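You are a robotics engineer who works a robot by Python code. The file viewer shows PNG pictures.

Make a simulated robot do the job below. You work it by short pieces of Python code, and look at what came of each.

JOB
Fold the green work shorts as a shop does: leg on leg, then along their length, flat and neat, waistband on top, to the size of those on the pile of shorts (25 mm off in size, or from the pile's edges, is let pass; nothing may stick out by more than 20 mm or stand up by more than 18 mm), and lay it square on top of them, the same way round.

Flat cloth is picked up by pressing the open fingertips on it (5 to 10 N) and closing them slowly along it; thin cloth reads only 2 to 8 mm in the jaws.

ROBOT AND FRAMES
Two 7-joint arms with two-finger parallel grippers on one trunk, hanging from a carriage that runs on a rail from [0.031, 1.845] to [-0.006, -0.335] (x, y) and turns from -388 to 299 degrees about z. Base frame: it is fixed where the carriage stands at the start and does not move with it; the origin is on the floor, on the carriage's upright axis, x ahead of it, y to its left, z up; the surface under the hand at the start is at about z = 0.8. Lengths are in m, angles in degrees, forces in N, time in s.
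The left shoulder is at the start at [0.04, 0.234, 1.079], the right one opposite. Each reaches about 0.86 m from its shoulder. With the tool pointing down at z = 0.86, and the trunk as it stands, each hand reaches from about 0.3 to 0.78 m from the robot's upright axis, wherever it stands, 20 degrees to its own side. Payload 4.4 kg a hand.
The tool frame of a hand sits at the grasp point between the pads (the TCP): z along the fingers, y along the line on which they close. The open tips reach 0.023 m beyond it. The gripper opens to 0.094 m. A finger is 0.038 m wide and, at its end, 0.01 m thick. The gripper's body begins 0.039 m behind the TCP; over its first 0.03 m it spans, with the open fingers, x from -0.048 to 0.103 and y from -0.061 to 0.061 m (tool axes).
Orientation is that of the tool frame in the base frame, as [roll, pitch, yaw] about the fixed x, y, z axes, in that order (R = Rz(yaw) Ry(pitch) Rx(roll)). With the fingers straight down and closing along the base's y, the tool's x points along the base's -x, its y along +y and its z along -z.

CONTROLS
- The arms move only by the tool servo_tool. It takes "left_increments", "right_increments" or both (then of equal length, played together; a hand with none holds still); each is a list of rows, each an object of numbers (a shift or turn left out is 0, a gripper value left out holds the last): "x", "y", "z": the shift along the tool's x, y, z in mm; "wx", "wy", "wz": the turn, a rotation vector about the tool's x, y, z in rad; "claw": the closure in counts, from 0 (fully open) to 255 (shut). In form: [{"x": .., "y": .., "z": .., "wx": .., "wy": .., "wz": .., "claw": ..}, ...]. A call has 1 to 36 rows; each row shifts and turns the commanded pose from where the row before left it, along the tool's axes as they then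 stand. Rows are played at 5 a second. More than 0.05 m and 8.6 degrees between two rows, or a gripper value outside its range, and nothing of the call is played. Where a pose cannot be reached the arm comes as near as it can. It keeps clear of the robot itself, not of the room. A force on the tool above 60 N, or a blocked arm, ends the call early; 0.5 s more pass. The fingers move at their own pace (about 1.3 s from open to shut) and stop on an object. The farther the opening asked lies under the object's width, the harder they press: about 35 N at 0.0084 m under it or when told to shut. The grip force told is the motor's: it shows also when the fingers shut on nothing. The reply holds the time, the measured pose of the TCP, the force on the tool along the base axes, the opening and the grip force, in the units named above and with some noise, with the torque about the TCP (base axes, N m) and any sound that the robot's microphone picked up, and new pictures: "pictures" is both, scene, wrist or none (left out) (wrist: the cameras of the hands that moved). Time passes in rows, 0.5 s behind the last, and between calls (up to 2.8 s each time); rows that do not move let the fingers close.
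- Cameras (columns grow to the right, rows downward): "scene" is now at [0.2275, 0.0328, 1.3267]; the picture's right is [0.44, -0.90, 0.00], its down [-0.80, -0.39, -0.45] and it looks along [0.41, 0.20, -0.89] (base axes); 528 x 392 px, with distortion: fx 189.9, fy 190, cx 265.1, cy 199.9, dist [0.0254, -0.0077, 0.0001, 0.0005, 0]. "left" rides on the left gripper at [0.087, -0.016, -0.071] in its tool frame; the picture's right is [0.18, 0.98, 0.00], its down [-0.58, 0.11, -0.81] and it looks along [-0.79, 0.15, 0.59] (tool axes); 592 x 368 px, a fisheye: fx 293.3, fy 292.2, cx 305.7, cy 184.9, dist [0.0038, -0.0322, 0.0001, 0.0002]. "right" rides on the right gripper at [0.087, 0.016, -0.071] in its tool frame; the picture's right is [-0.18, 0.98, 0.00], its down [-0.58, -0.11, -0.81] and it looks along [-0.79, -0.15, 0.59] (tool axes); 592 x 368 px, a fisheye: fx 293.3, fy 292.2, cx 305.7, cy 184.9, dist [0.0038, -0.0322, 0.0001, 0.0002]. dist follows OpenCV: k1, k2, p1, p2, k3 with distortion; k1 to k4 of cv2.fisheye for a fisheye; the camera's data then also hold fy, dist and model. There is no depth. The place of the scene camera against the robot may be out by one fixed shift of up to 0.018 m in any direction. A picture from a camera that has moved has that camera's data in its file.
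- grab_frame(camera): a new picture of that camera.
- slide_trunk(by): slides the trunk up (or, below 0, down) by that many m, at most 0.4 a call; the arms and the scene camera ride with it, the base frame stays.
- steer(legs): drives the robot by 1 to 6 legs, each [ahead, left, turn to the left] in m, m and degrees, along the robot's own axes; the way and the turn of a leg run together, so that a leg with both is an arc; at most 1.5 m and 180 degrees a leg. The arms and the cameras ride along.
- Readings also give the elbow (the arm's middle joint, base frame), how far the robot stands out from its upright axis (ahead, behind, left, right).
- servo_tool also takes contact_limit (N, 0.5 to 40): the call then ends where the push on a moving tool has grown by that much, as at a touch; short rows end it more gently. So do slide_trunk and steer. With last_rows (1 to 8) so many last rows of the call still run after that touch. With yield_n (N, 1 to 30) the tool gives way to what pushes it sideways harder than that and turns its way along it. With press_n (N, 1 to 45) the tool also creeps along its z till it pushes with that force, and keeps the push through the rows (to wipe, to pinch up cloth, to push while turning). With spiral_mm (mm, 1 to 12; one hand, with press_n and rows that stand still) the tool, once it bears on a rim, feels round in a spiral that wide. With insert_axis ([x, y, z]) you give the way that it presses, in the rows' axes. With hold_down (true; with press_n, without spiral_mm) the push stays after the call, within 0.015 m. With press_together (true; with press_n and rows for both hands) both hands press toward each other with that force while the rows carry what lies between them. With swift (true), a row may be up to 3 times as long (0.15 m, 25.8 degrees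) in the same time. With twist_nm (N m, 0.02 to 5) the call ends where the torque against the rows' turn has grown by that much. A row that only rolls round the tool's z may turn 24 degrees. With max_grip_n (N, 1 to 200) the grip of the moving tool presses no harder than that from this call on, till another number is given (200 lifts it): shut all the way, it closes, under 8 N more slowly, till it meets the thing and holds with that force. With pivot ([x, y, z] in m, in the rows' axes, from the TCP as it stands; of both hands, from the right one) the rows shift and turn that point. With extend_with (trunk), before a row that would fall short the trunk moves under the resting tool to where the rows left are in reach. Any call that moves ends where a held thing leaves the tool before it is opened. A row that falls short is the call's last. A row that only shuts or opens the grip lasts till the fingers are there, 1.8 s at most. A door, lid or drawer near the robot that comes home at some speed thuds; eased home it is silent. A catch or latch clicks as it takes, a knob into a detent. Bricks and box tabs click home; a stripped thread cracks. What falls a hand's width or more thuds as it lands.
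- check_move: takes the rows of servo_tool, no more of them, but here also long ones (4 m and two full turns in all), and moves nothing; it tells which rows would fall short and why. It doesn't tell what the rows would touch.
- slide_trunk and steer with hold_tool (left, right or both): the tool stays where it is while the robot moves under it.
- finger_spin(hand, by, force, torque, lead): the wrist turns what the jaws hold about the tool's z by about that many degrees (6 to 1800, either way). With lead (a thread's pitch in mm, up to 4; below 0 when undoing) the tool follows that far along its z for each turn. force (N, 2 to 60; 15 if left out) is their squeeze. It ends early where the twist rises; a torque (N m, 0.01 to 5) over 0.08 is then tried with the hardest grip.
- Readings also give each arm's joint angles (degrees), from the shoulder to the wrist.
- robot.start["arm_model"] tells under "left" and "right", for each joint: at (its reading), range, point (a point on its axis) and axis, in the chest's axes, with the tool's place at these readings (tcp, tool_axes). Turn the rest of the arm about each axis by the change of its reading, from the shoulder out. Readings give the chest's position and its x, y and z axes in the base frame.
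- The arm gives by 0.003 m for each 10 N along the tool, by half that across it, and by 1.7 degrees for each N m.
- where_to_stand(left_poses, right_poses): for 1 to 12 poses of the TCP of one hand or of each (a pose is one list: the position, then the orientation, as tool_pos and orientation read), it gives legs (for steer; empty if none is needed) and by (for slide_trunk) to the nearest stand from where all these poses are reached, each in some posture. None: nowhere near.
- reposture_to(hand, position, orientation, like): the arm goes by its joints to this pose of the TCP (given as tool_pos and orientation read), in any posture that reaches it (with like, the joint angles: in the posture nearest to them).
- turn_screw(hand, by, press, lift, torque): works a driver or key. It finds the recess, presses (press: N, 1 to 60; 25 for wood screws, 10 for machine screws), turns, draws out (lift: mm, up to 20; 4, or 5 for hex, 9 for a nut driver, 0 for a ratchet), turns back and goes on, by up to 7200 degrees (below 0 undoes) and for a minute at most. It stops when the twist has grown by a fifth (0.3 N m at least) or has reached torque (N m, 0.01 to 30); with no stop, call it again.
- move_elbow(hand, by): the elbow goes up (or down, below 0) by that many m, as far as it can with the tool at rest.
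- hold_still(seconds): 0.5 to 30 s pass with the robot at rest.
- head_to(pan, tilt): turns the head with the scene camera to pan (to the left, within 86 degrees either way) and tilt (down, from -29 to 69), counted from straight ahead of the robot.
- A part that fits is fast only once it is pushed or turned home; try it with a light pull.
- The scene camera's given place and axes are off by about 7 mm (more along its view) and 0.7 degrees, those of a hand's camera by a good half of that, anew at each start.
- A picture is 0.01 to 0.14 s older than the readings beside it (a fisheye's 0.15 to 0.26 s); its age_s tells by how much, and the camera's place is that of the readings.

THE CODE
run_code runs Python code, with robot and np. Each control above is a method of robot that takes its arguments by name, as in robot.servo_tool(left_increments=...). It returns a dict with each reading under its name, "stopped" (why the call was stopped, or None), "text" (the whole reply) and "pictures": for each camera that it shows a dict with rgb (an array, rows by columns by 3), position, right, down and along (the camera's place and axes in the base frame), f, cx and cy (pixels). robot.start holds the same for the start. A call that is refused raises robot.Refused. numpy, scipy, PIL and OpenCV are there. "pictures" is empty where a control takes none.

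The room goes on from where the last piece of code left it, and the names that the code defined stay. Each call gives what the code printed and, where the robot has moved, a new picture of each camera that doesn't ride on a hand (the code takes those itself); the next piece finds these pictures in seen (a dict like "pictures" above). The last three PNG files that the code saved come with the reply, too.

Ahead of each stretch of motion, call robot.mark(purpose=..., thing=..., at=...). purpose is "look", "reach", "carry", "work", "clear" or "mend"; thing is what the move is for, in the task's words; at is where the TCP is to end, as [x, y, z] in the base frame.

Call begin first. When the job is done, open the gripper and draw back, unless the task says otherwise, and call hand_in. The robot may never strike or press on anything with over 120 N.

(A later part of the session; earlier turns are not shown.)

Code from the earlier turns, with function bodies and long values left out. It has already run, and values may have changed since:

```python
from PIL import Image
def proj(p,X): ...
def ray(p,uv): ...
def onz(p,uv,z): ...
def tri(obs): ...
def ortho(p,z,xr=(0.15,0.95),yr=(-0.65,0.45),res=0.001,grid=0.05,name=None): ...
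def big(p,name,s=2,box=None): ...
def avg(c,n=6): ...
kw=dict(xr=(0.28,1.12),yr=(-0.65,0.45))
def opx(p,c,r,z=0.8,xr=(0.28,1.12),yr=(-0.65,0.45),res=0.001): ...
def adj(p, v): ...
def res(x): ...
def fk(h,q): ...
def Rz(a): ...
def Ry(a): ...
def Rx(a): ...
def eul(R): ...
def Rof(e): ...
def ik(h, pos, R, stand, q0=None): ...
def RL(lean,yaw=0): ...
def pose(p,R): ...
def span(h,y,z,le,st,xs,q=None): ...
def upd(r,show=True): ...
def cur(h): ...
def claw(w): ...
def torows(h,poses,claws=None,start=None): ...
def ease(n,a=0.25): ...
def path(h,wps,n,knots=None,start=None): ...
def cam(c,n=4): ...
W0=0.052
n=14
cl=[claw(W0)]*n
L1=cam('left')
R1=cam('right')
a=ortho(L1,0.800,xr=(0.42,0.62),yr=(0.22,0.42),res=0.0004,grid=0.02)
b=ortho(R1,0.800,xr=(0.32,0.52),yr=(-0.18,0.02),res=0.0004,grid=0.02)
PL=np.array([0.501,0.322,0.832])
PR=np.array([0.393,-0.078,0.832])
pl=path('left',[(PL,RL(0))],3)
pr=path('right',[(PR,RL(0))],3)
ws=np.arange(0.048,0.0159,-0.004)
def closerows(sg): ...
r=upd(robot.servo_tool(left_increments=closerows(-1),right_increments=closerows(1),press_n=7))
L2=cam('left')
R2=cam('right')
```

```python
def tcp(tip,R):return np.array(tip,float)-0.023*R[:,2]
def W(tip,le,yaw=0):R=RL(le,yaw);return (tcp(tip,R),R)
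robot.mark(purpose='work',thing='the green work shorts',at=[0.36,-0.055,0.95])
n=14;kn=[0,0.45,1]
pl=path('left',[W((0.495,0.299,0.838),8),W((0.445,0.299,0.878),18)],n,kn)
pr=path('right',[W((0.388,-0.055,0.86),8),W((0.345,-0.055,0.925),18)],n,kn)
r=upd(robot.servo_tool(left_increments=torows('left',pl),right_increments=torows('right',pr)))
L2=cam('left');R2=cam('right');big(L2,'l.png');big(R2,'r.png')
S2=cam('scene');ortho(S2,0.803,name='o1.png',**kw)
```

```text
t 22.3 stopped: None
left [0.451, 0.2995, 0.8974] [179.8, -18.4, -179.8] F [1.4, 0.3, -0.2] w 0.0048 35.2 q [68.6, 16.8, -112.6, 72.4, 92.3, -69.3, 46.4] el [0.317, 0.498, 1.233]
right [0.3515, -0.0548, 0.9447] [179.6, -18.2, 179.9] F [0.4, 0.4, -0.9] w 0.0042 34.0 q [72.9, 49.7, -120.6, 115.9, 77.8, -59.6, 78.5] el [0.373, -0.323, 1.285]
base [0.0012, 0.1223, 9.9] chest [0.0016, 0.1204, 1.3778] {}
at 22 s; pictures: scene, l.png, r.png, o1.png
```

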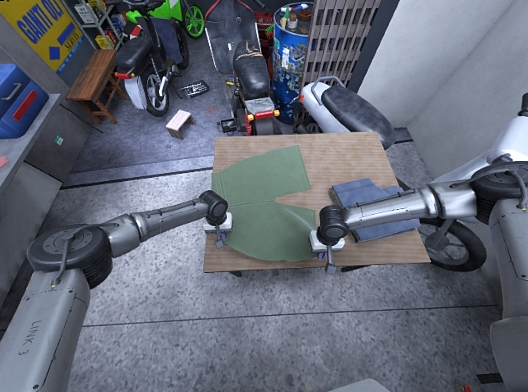

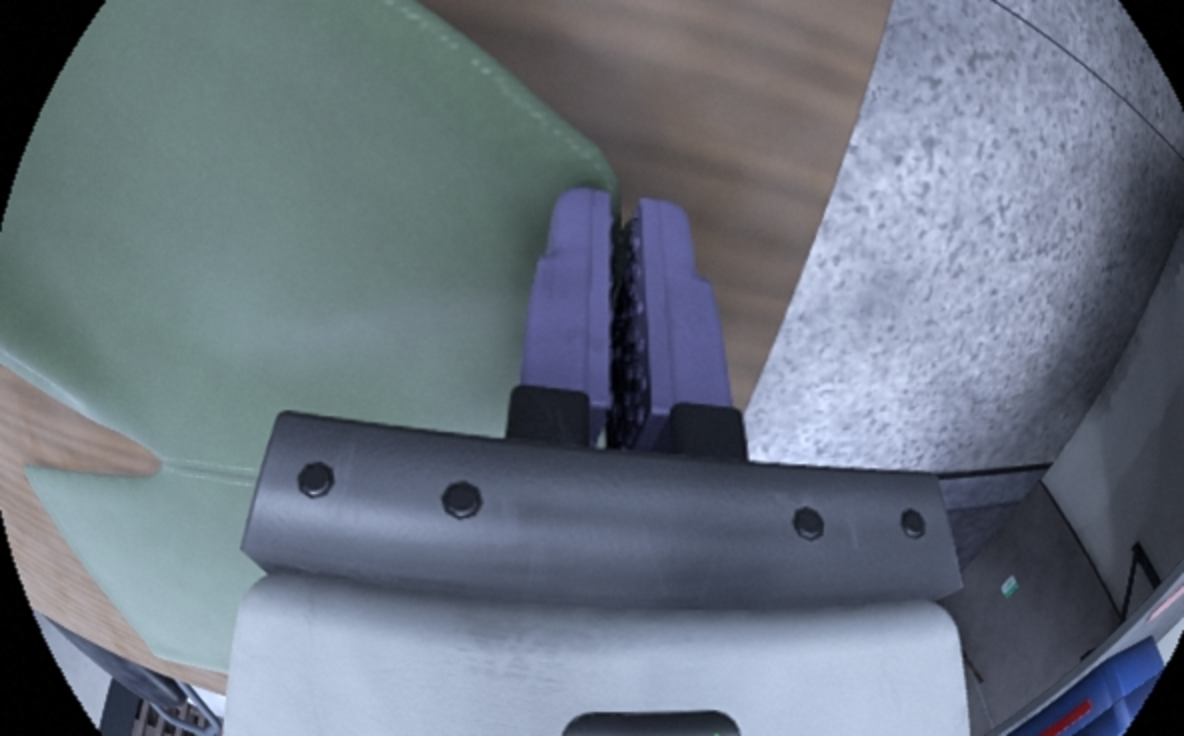

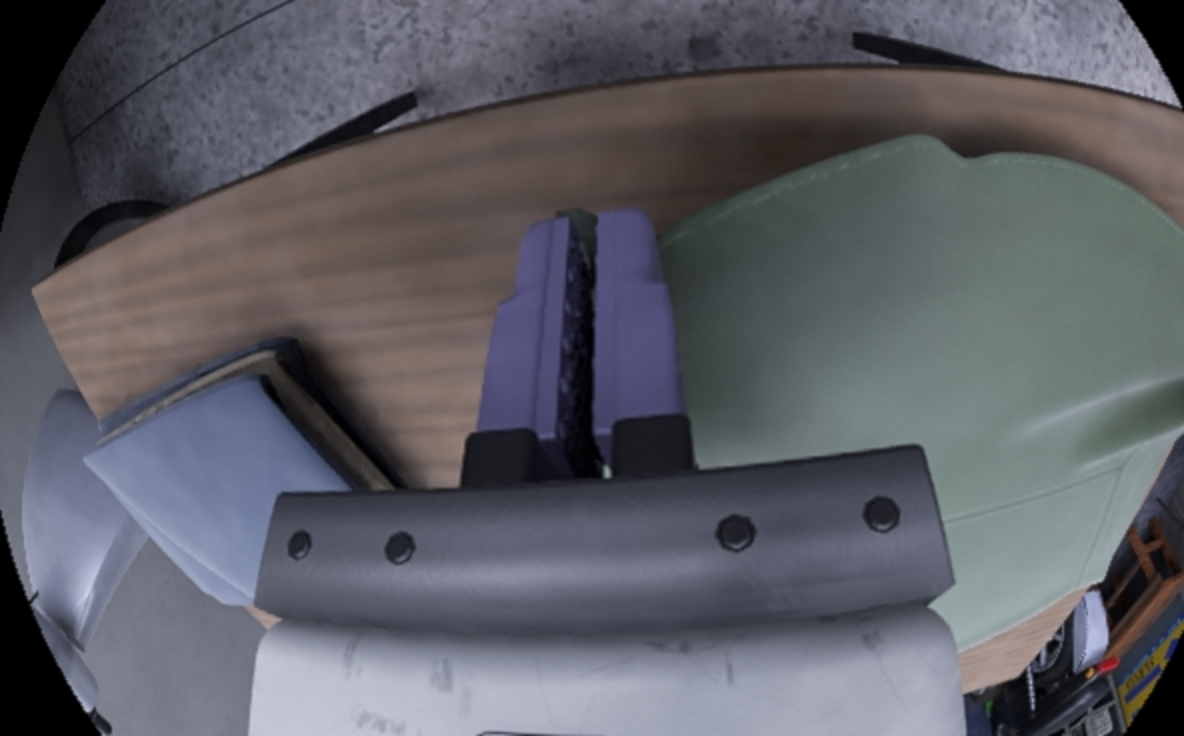

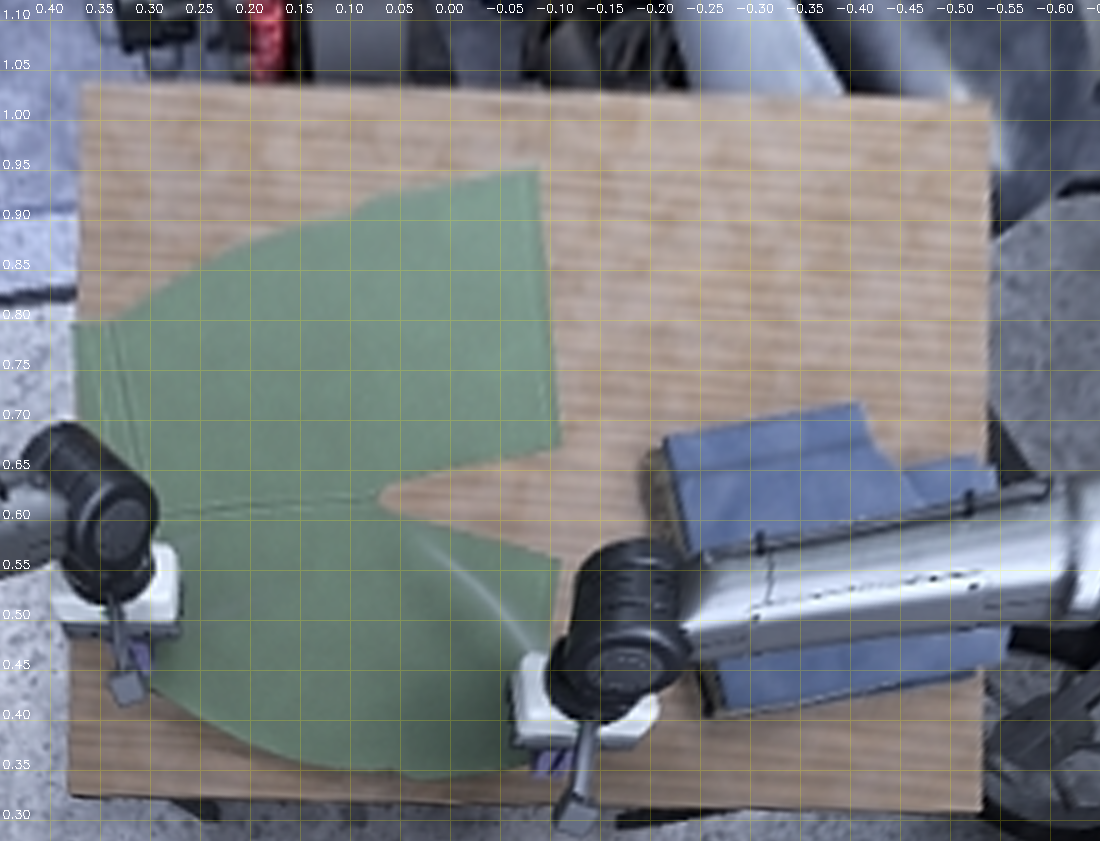

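```python
robot.mark(purpose='work',thing='the green work shorts',at=[0.18,-0.062,0.98])
n=16;kn=[0,0.5,1]
pl=path('left',[W((0.365,0.296,0.884),22),W((0.277,0.292,0.89),25)],n,kn)
pr=path('right',[W((0.25,-0.058,0.942),22),W((0.168,-0.062,0.96),25)],n,kn)
a,b=torows('left',pl),torows('right',pr)
c=robot.check_move(left_increments=a,right_increments=b);print(c['text'])
if c['text'].startswith('every'):
    r=upd(robot.servo_tool(left_increments=a,right_increments=b))
    L2=cam('left');R2=cam('right');big(L2,'l.png');big(R2,'r.png')
    S2=cam('scene');ortho(S2,0.803,name='o1.png',xr=(0.1,0.9),yr=(-0.55,0.45))
```

```text
every row is in reach
t 25.9 stopped: None
left [0.2869, 0.292, 0.9108] [-179.9, -25.0, 179.8] F [2.7, 0.9, -1.4] w 0.0048 34.9 q [67.5, 27.2, -118.0, 103.6, 84.2, -67.5, 67.9] el [0.282, 0.559, 1.232]
right [0.1771, -0.0611, 0.9808] [-179.7, -24.8, -180.0] F [-0.9, 0.2, -1.3] w 0.0042 34.0 q [62.5, 53.9, -123.2, 140.1, 60.0, -65.5, 101.6] el [0.337, -0.349, 1.251]
base [0.0012, 0.1223, 9.9] chest [0.0016, 0.1204, 1.3782] {}
at 26 s; pictures: scene, l.png, r.png, o1.png
```

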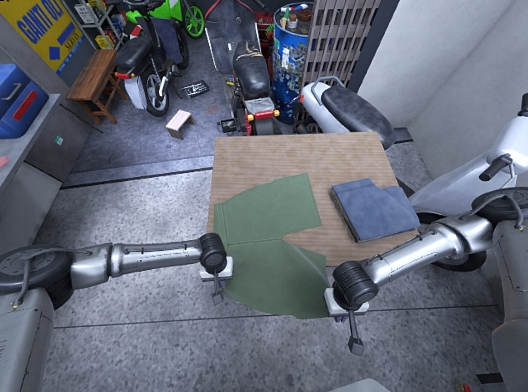

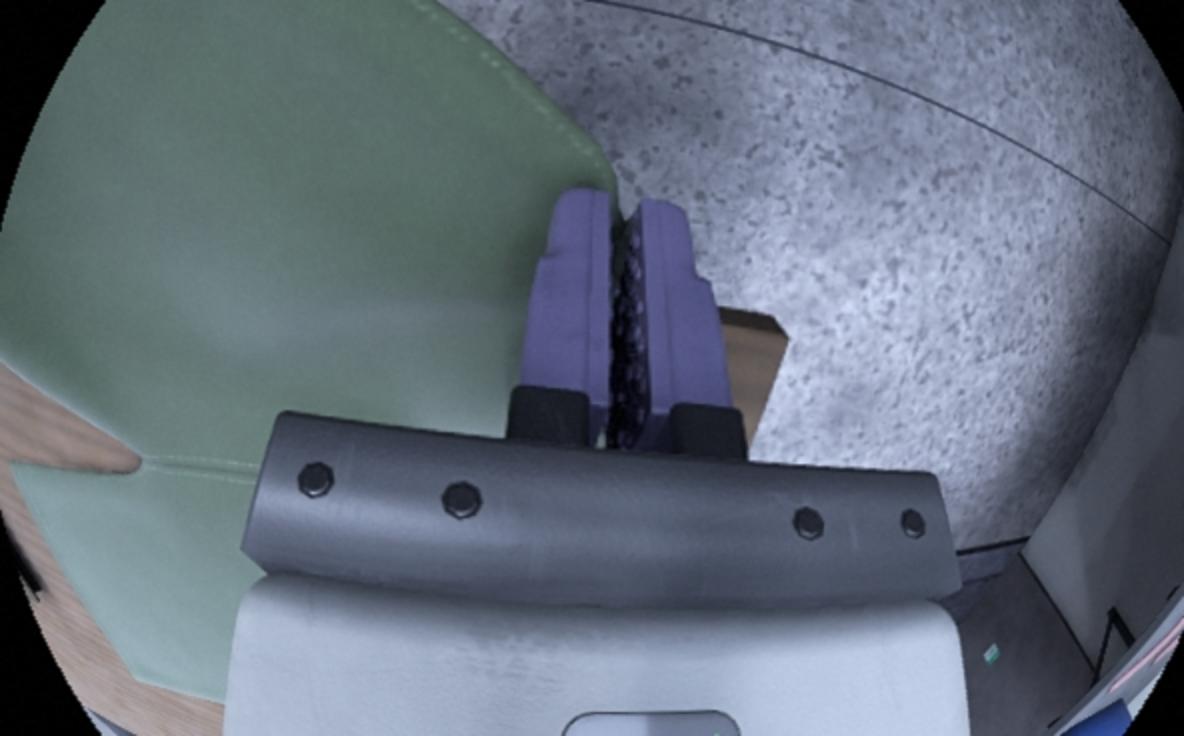

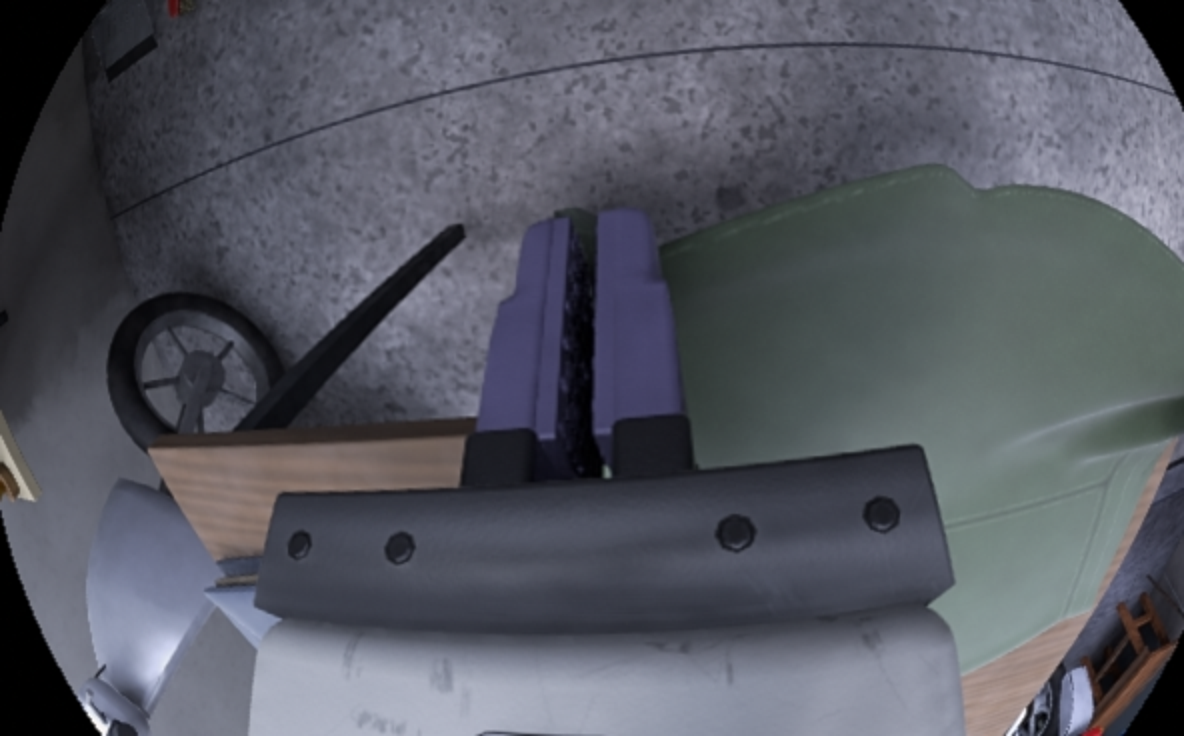

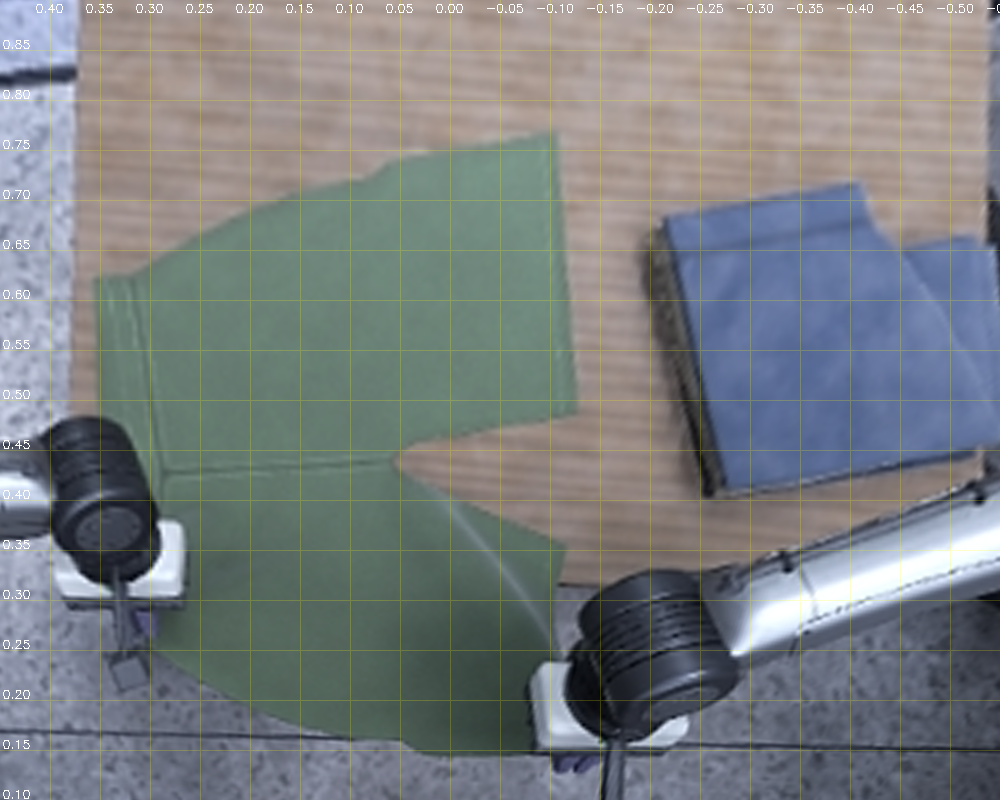

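```python
def arc(cx,y,r,phi,le):
    # place the pinch's inner end, where the sheet leaves it, on a circle round the seam
    R=RL(le);f=np.array([cx-r*np.cos(np.radians(phi)),y,0.804+r*np.sin(np.radians(phi))])
    return W(f+0.019*R[:,0],le)
ph=[45,60,75,90,105,120];les=[27,28,28,26,22,18]
wl=[arc(0.427,0.291,r_,p_,le) for p_,le,r_ in zip(ph,les,[0.152,0.15,0.148,0.148,0.146,0.144])]
wr=[arc(0.445,y_,r_,p_,le) for p_,le,r_,y_ in zip(ph,les,[0.285,0.275,0.268,0.265,0.262,0.26],np.linspace(-0.059,-0.045,6))]
for a,b in zip(wl,wr):print(a[0],b[0])
n=24;kn=np.array([30]+ph,float);kn=(kn-30)/90
pl=path('left',wl,n,kn);pr=path('right',wr,n,kn)
a,b=torows('left',pl),torows('right',pr)
c=robot.check_move(left_increments=a,right_increments=b);print(c['text'])
for z in (1.38,1.2,1.1):
    print(ik('left',*wl[-1],(0.12,10,z))[:2],ik('right',*wr[-1],(0.12,10,z))[:2])
if c['text'].startswith('every'):
    robot.mark(purpose='work',thing='the green work shorts',at=[float(v) for v in wr[-1][0]])
    r=upd(robot.servo_tool(left_increments=a,right_increments=b))
    L2=cam('left');R2=cam('right');big(L2,'l.png');big(R2,'r.png')
    S2=cam('scene');ortho(S2,0.803,name='o1.png',xr=(0.2,0.9),yr=(-0.55,0.45))
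```

```text
[0.313  0.291  0.9406] [ 0.237  -0.059   1.0346]
[0.346  0.291  0.9631] [ 0.3015 -0.0562  1.0714]
[0.3827 0.291  0.9762] [ 0.3697 -0.0534  1.0921]
[0.42  0.291 0.981] [ 0.438  -0.0506  1.098 ]
[0.4558 0.291  0.9735] [ 0.5038 -0.0478  1.0855]
[0.488  0.291  0.9565] [ 0.564  -0.045   1.0569]
every row is in reach
(array([  73.7344,   15.9436, -110.1265,   71.6504,   95.9867,  -74.2973,   45.21  ]), np.float64(0.0005040953745890843)) (array([  86.3009,   40.3233, -112.3875,   84.4686,  104.5342,  -76.1437,   49.7728]), np.float64(0.00019750263795103632))
(array([  90.5204,   22.2091, -105.3637,   87.7886,  105.8775,  -85.4773,   52.8111]), np.float64(0.0002627533785366493)) (array([ 102.7934,   44.3004, -107.5082,   91.2605,  113.681 ,  -91.928 ,   54.024 ]), np.float64(7.853186956022549e-05))
(array([  99.4416,   23.2934, -102.0584,   89.6678,  113.4489,  -92.369 ,   54.0749]), np.float64(0.000243354663421212)) (array([ 110.8485,   43.4075, -104.0433,   88.3698,  119.6038, -101.6402,   54.8705]), np.float64(7.53468811576975e-05))
t 31.2 stopped: None
left [0.4872, 0.291, 0.9566] [-179.9, -17.8, 180.0] F [-0.2, 2.2, 0.7] w 0.0048 34.8 q [73.7, 15.9, -109.5, 71.9, 95.5, -74.7, 45.3] el [0.331, 0.494, 1.264]
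right [0.5646, -0.0449, 1.0544] [-179.8, -18.4, 179.8] F [-3.8, 0.2, -1.2] w 0.0042 33.8 q [83.2, 41.3, -107.3, 84.2, 101.8, -79.3, 50.4] el [0.416, -0.271, 1.332]
base [0.0012, 0.1223, 9.9] chest [0.0016, 0.1204, 1.3775] {}
at 32 s; pictures: scene, l.png, r.png, o1.png
```

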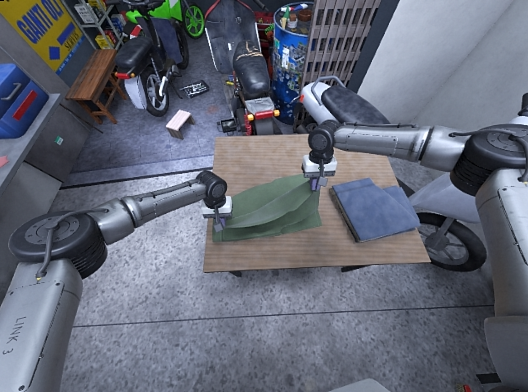

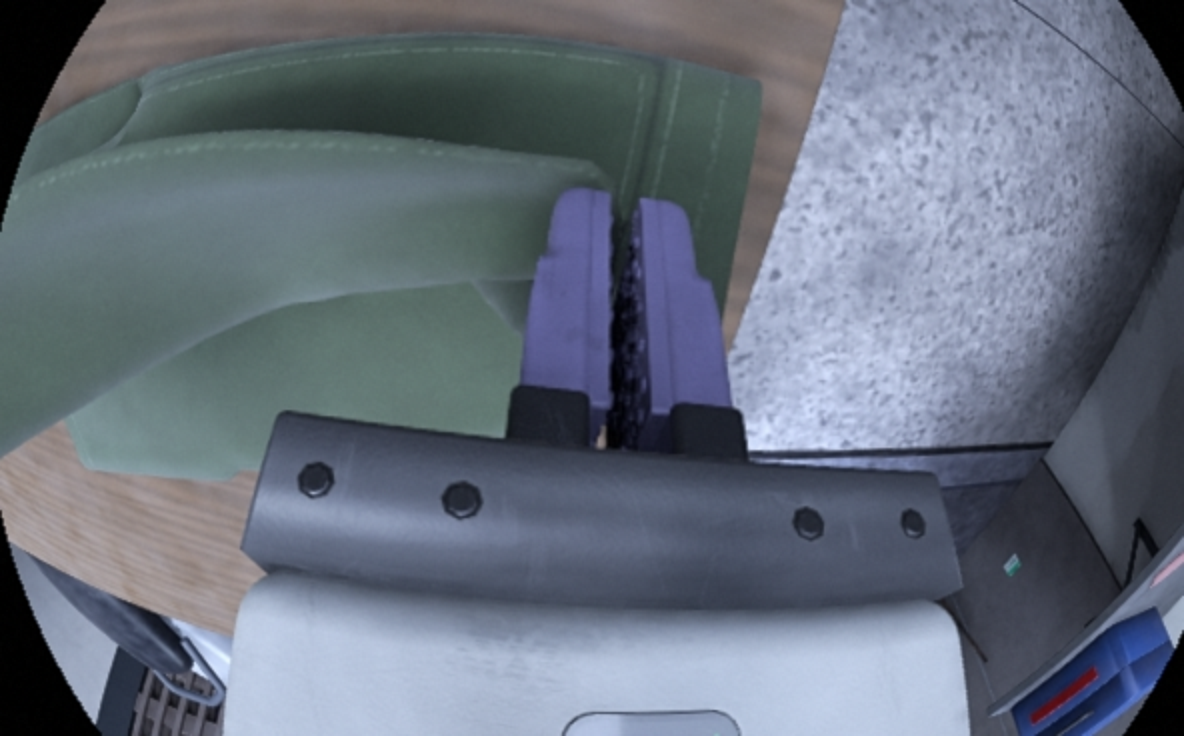

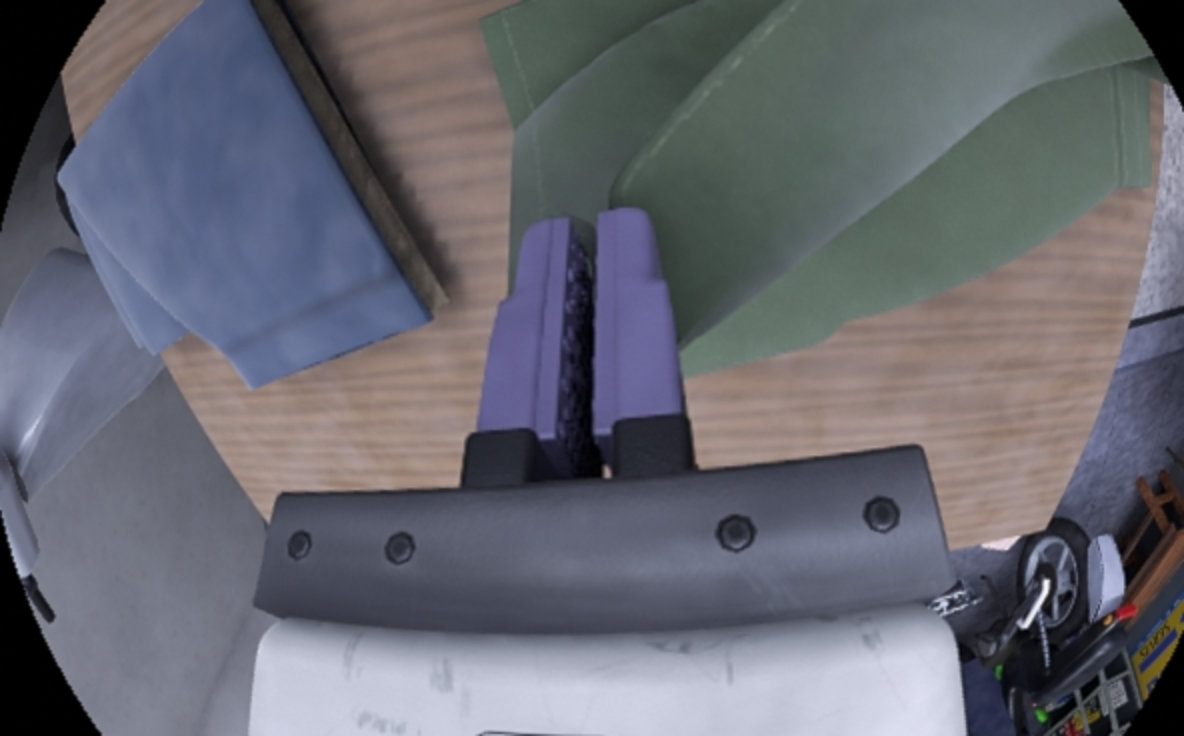

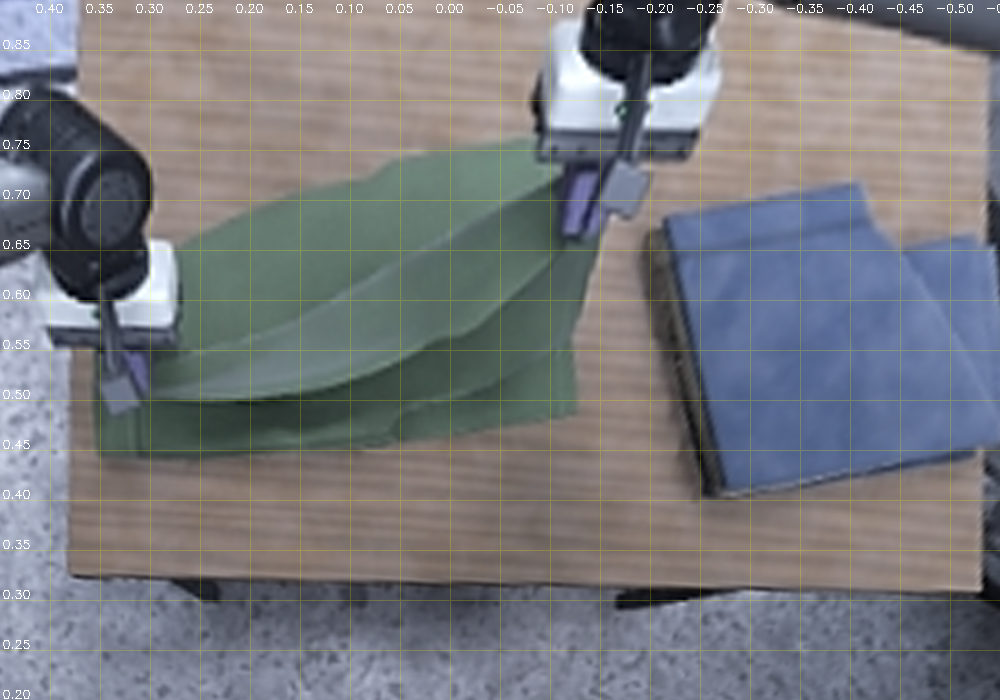

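```python
robot.mark(purpose='work',thing='the green work shorts',at=[0.705,-0.042,0.86])
r=upd(robot.slide_trunk(by=-0.32,hold_tool='both'))
wl=[arc(0.427,0.291,r_,p_,le) for p_,le,r_ in [(135,24,0.146),(150,30,0.149),(168,34,0.152)]]
wr=[arc(0.445,y_,r_,p_,le) for p_,le,r_,y_ in [(138,19,0.264,-0.044),(156,20,0.268,-0.043),(173,20,0.272,-0.042)]]
for a,b in zip(wl,wr):print(a[0],b[0])
n=16;kn=[0,1/3,2/3,1]
pl=path('left',wl,n,kn);pr=path('right',wr,n,kn)
a,b=torows('left',pl),torows('right',pr)
c=robot.check_move(left_increments=a,right_increments=b);print(c['text'])
if c['text'].startswith('every'):
    r=upd(robot.servo_tool(left_increments=a,right_increments=b))
L2=cam('left');R2=cam('right');big(L2,'l.png');big(R2,'r.png')
S2=cam('scene');ortho(S2,0.805,name='o1.png',xr=(0.3,0.9),yr=(-0.25,0.45),res=0.0007)
```

```text
t 36.8 stopped: None
left [0.4874, 0.2906, 0.9571] [-179.9, -17.9, 180.0] F [0.6, 0.9, -0.3] w 0.0048 35.2 q [100.9, 23.2, -97.8, 88.9, 114.8, -97.0, 55.0] el [0.323, 0.538, 1.124]
right [0.5643, -0.0457, 1.0552] [-179.7, -18.3, 179.8] F [-2.9, -0.6, 0.6] w 0.0042 34.0 q [110.1, 43.2, -97.3, 85.9, 119.4, -108.5, 56.6] el [0.398, -0.284, 1.158]
base [0.0012, 0.1223, 9.9] chest [0.0015, 0.1203, 1.0607] {}
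[0.5222 0.291  0.936 ] [ 0.6307 -0.044   1.0086]
[0.5511 0.291  0.9079] [ 0.6798 -0.043   0.9411]
[0.5728 0.291  0.8653] [ 0.705  -0.042   0.8653]
every row is in reach
t 40.5 stopped: None
left [0.5731, 0.2912, 0.8649] [179.9, -33.8, -180.0] F [2.4, 0.2, 0.4] w 0.0048 35.1 q [88.9, 4.8, -101.1, 45.5, 114.3, -110.5, 31.9] el [0.369, 0.426, 1.045]
right [0.7059, -0.0412, 0.865] [179.7, -19.9, -179.7] F [-3.2, 0.4, 0.2] w 0.0042 33.6 q [91.0, 22.3, -104.8, 38.1, 110.6, -99.8, 25.1] el [0.455, -0.151, 1.057]
base [0.0012, 0.1223, 9.9] chest [0.0015, 0.1203, 1.0581] {}
at 41 s; pictures: scene, l.png, r.png, o1.png
```

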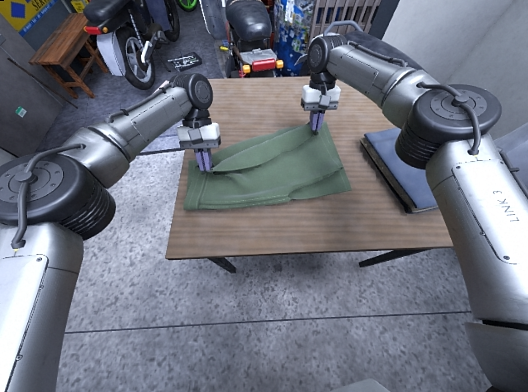

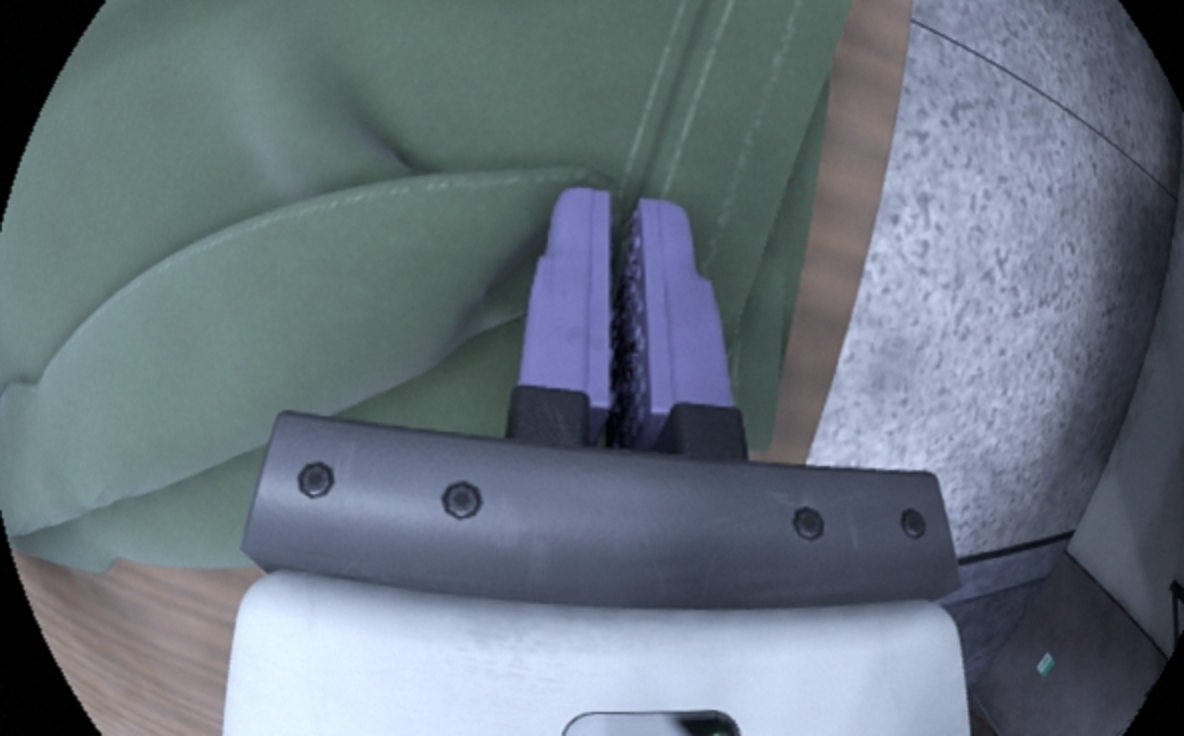

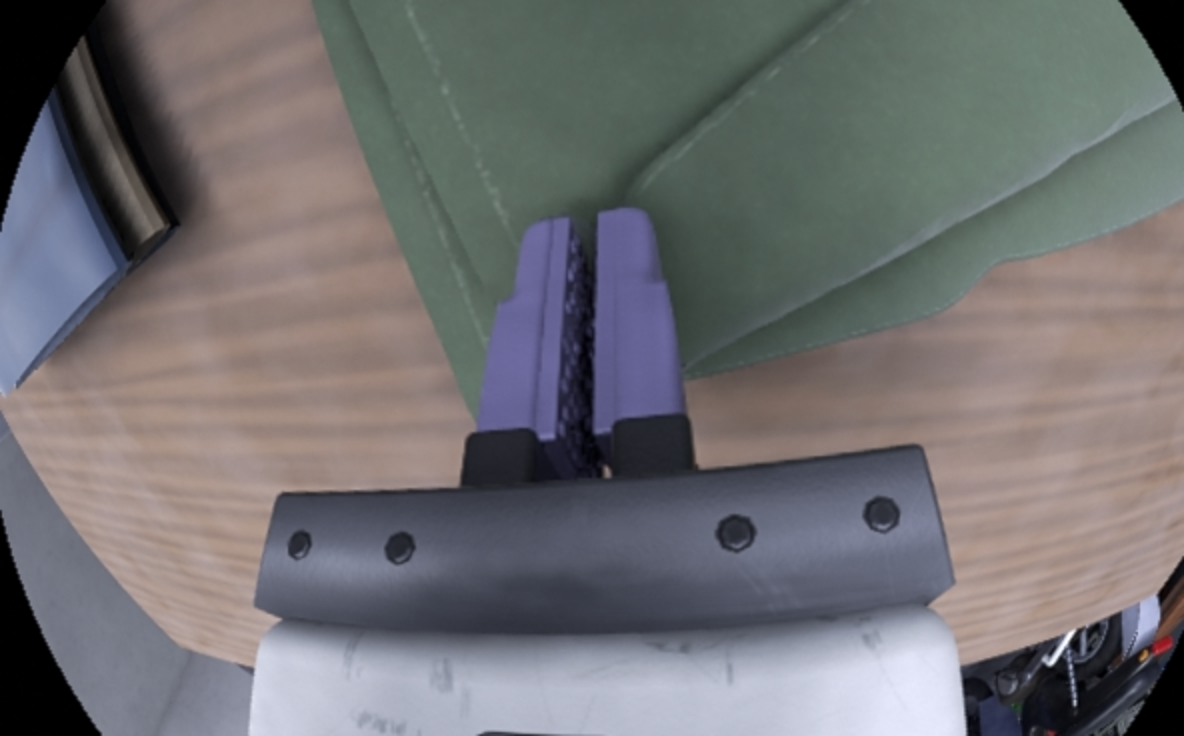

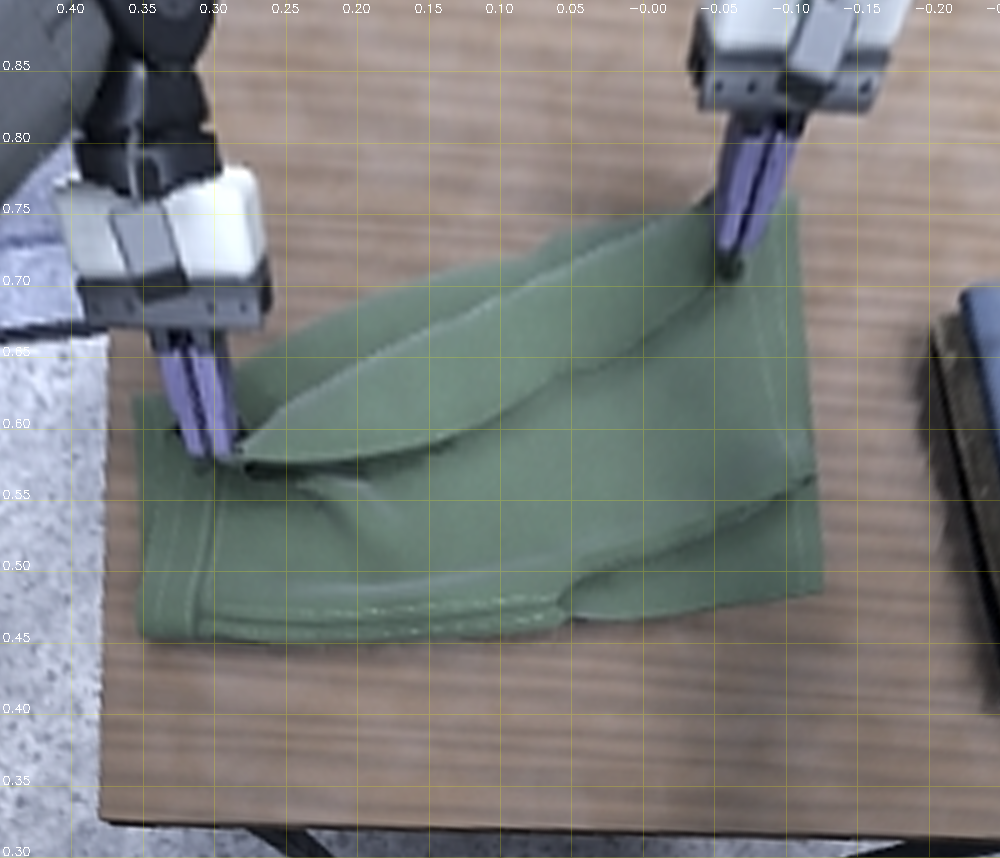

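```python
S2=cam('scene',12)
big(S2,'s.png',6,(175,105,365,225))
ortho(L2,0.812,name='o2.png',xr=(0.4,0.8),yr=(-0.05,0.42),res=0.0005,grid=0.02)
ortho(R2,0.81,name='o3.png',xr=(0.5,0.85),yr=(-0.2,0.25),res=0.0005,grid=0.02)
```

```text
at 41 s; pictures: s.png, o2.png, o3.png
```

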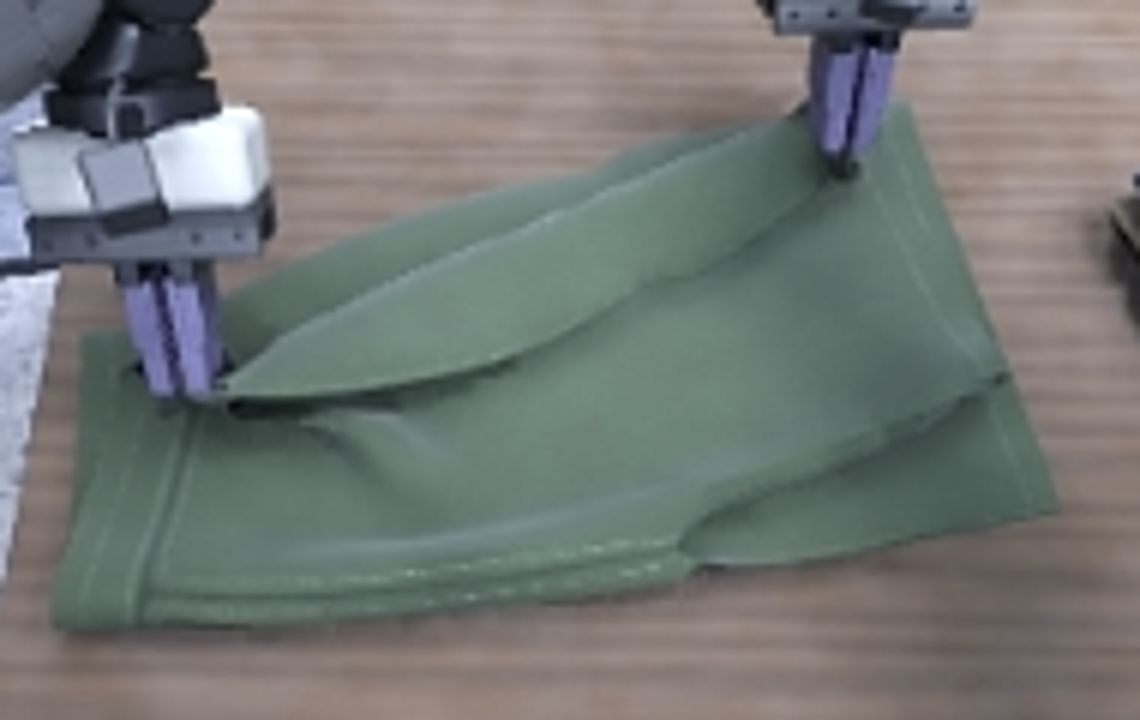

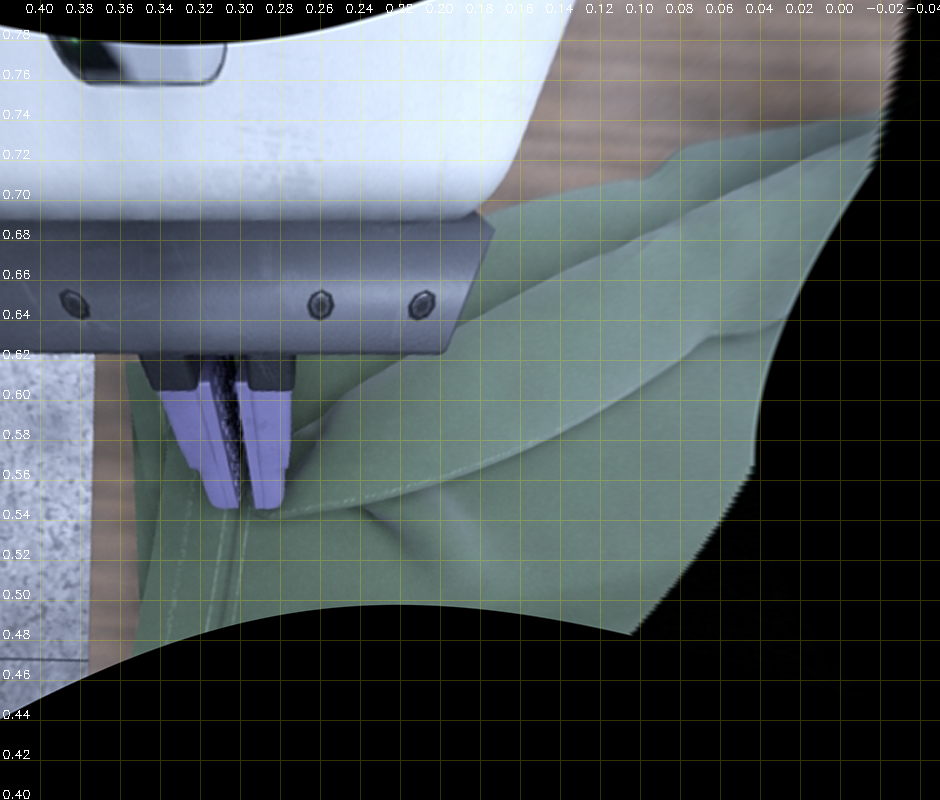

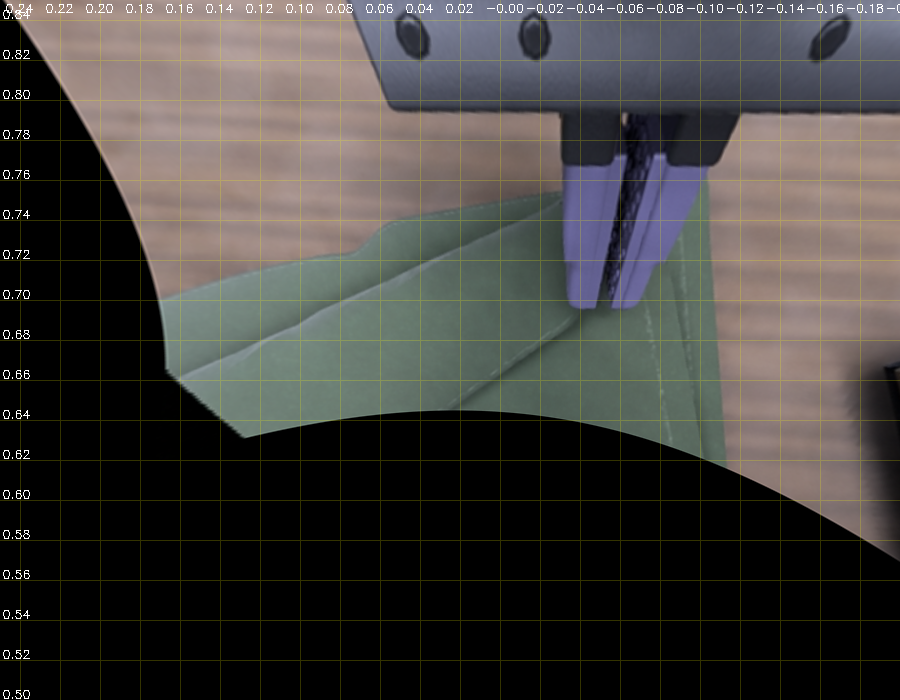

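```python
def FE(x_,y_,h_,le):
    R=RL(le);return W(np.array([x_,y_,0.804+h_])+0.019*R[:,0],le)
upL=[FE(0.535,0.291,0.09,30),FE(0.47,0.291,0.135,26),FE(0.395,0.291,0.14,24)]
upR=[FE(0.655,-0.044,0.145,18),FE(0.545,-0.048,0.232,14),FE(0.415,-0.054,0.262,12)]
n=18;kn=[0,0.33,0.66,1]
pl=path('left',upL,n,kn);pr=path('right',upR,n,kn)
a,b=torows('left',pl),torows('right',pr)
c=robot.check_move(left_increments=a,right_increments=b);print(c['text'])
if c['text'].startswith('every'):
    robot.mark(purpose='mend',thing='the green work shorts',at=[float(v) for v in upR[-1][0]])
    r=upd(robot.servo_tool(left_increments=a,right_increments=b))
    L2=cam('left');R2=cam('right');big(L2,'l.png');big(R2,'r.png')
    S2=cam('scene',8);big(S2,'s.png',4,(140,40,420,250))
```

```text
every row is in reach
t 44.7 stopped: None
left [0.3871, 0.2916, 0.9743] [-179.8, -24.5, -179.8] F [0.8, 1.6, -0.9] w 0.0047 34.9 q [103.2, 30.5, -96.1, 107.8, 123.6, -96.8, 67.2] el [0.295, 0.578, 1.132]
right [0.4007, -0.0533, 1.0923] [-179.9, -12.1, 179.7] F [-1.6, -0.7, -0.8] w 0.0042 33.4 q [124.4, 55.9, -97.2, 120.3, 129.4, -101.5, 78.0] el [0.329, -0.356, 1.188]
base [0.0012, 0.1223, 9.9] chest [0.0014, 0.1204, 1.0577] {}
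at 46 s; pictures: scene, l.png, r.png, s.png
```

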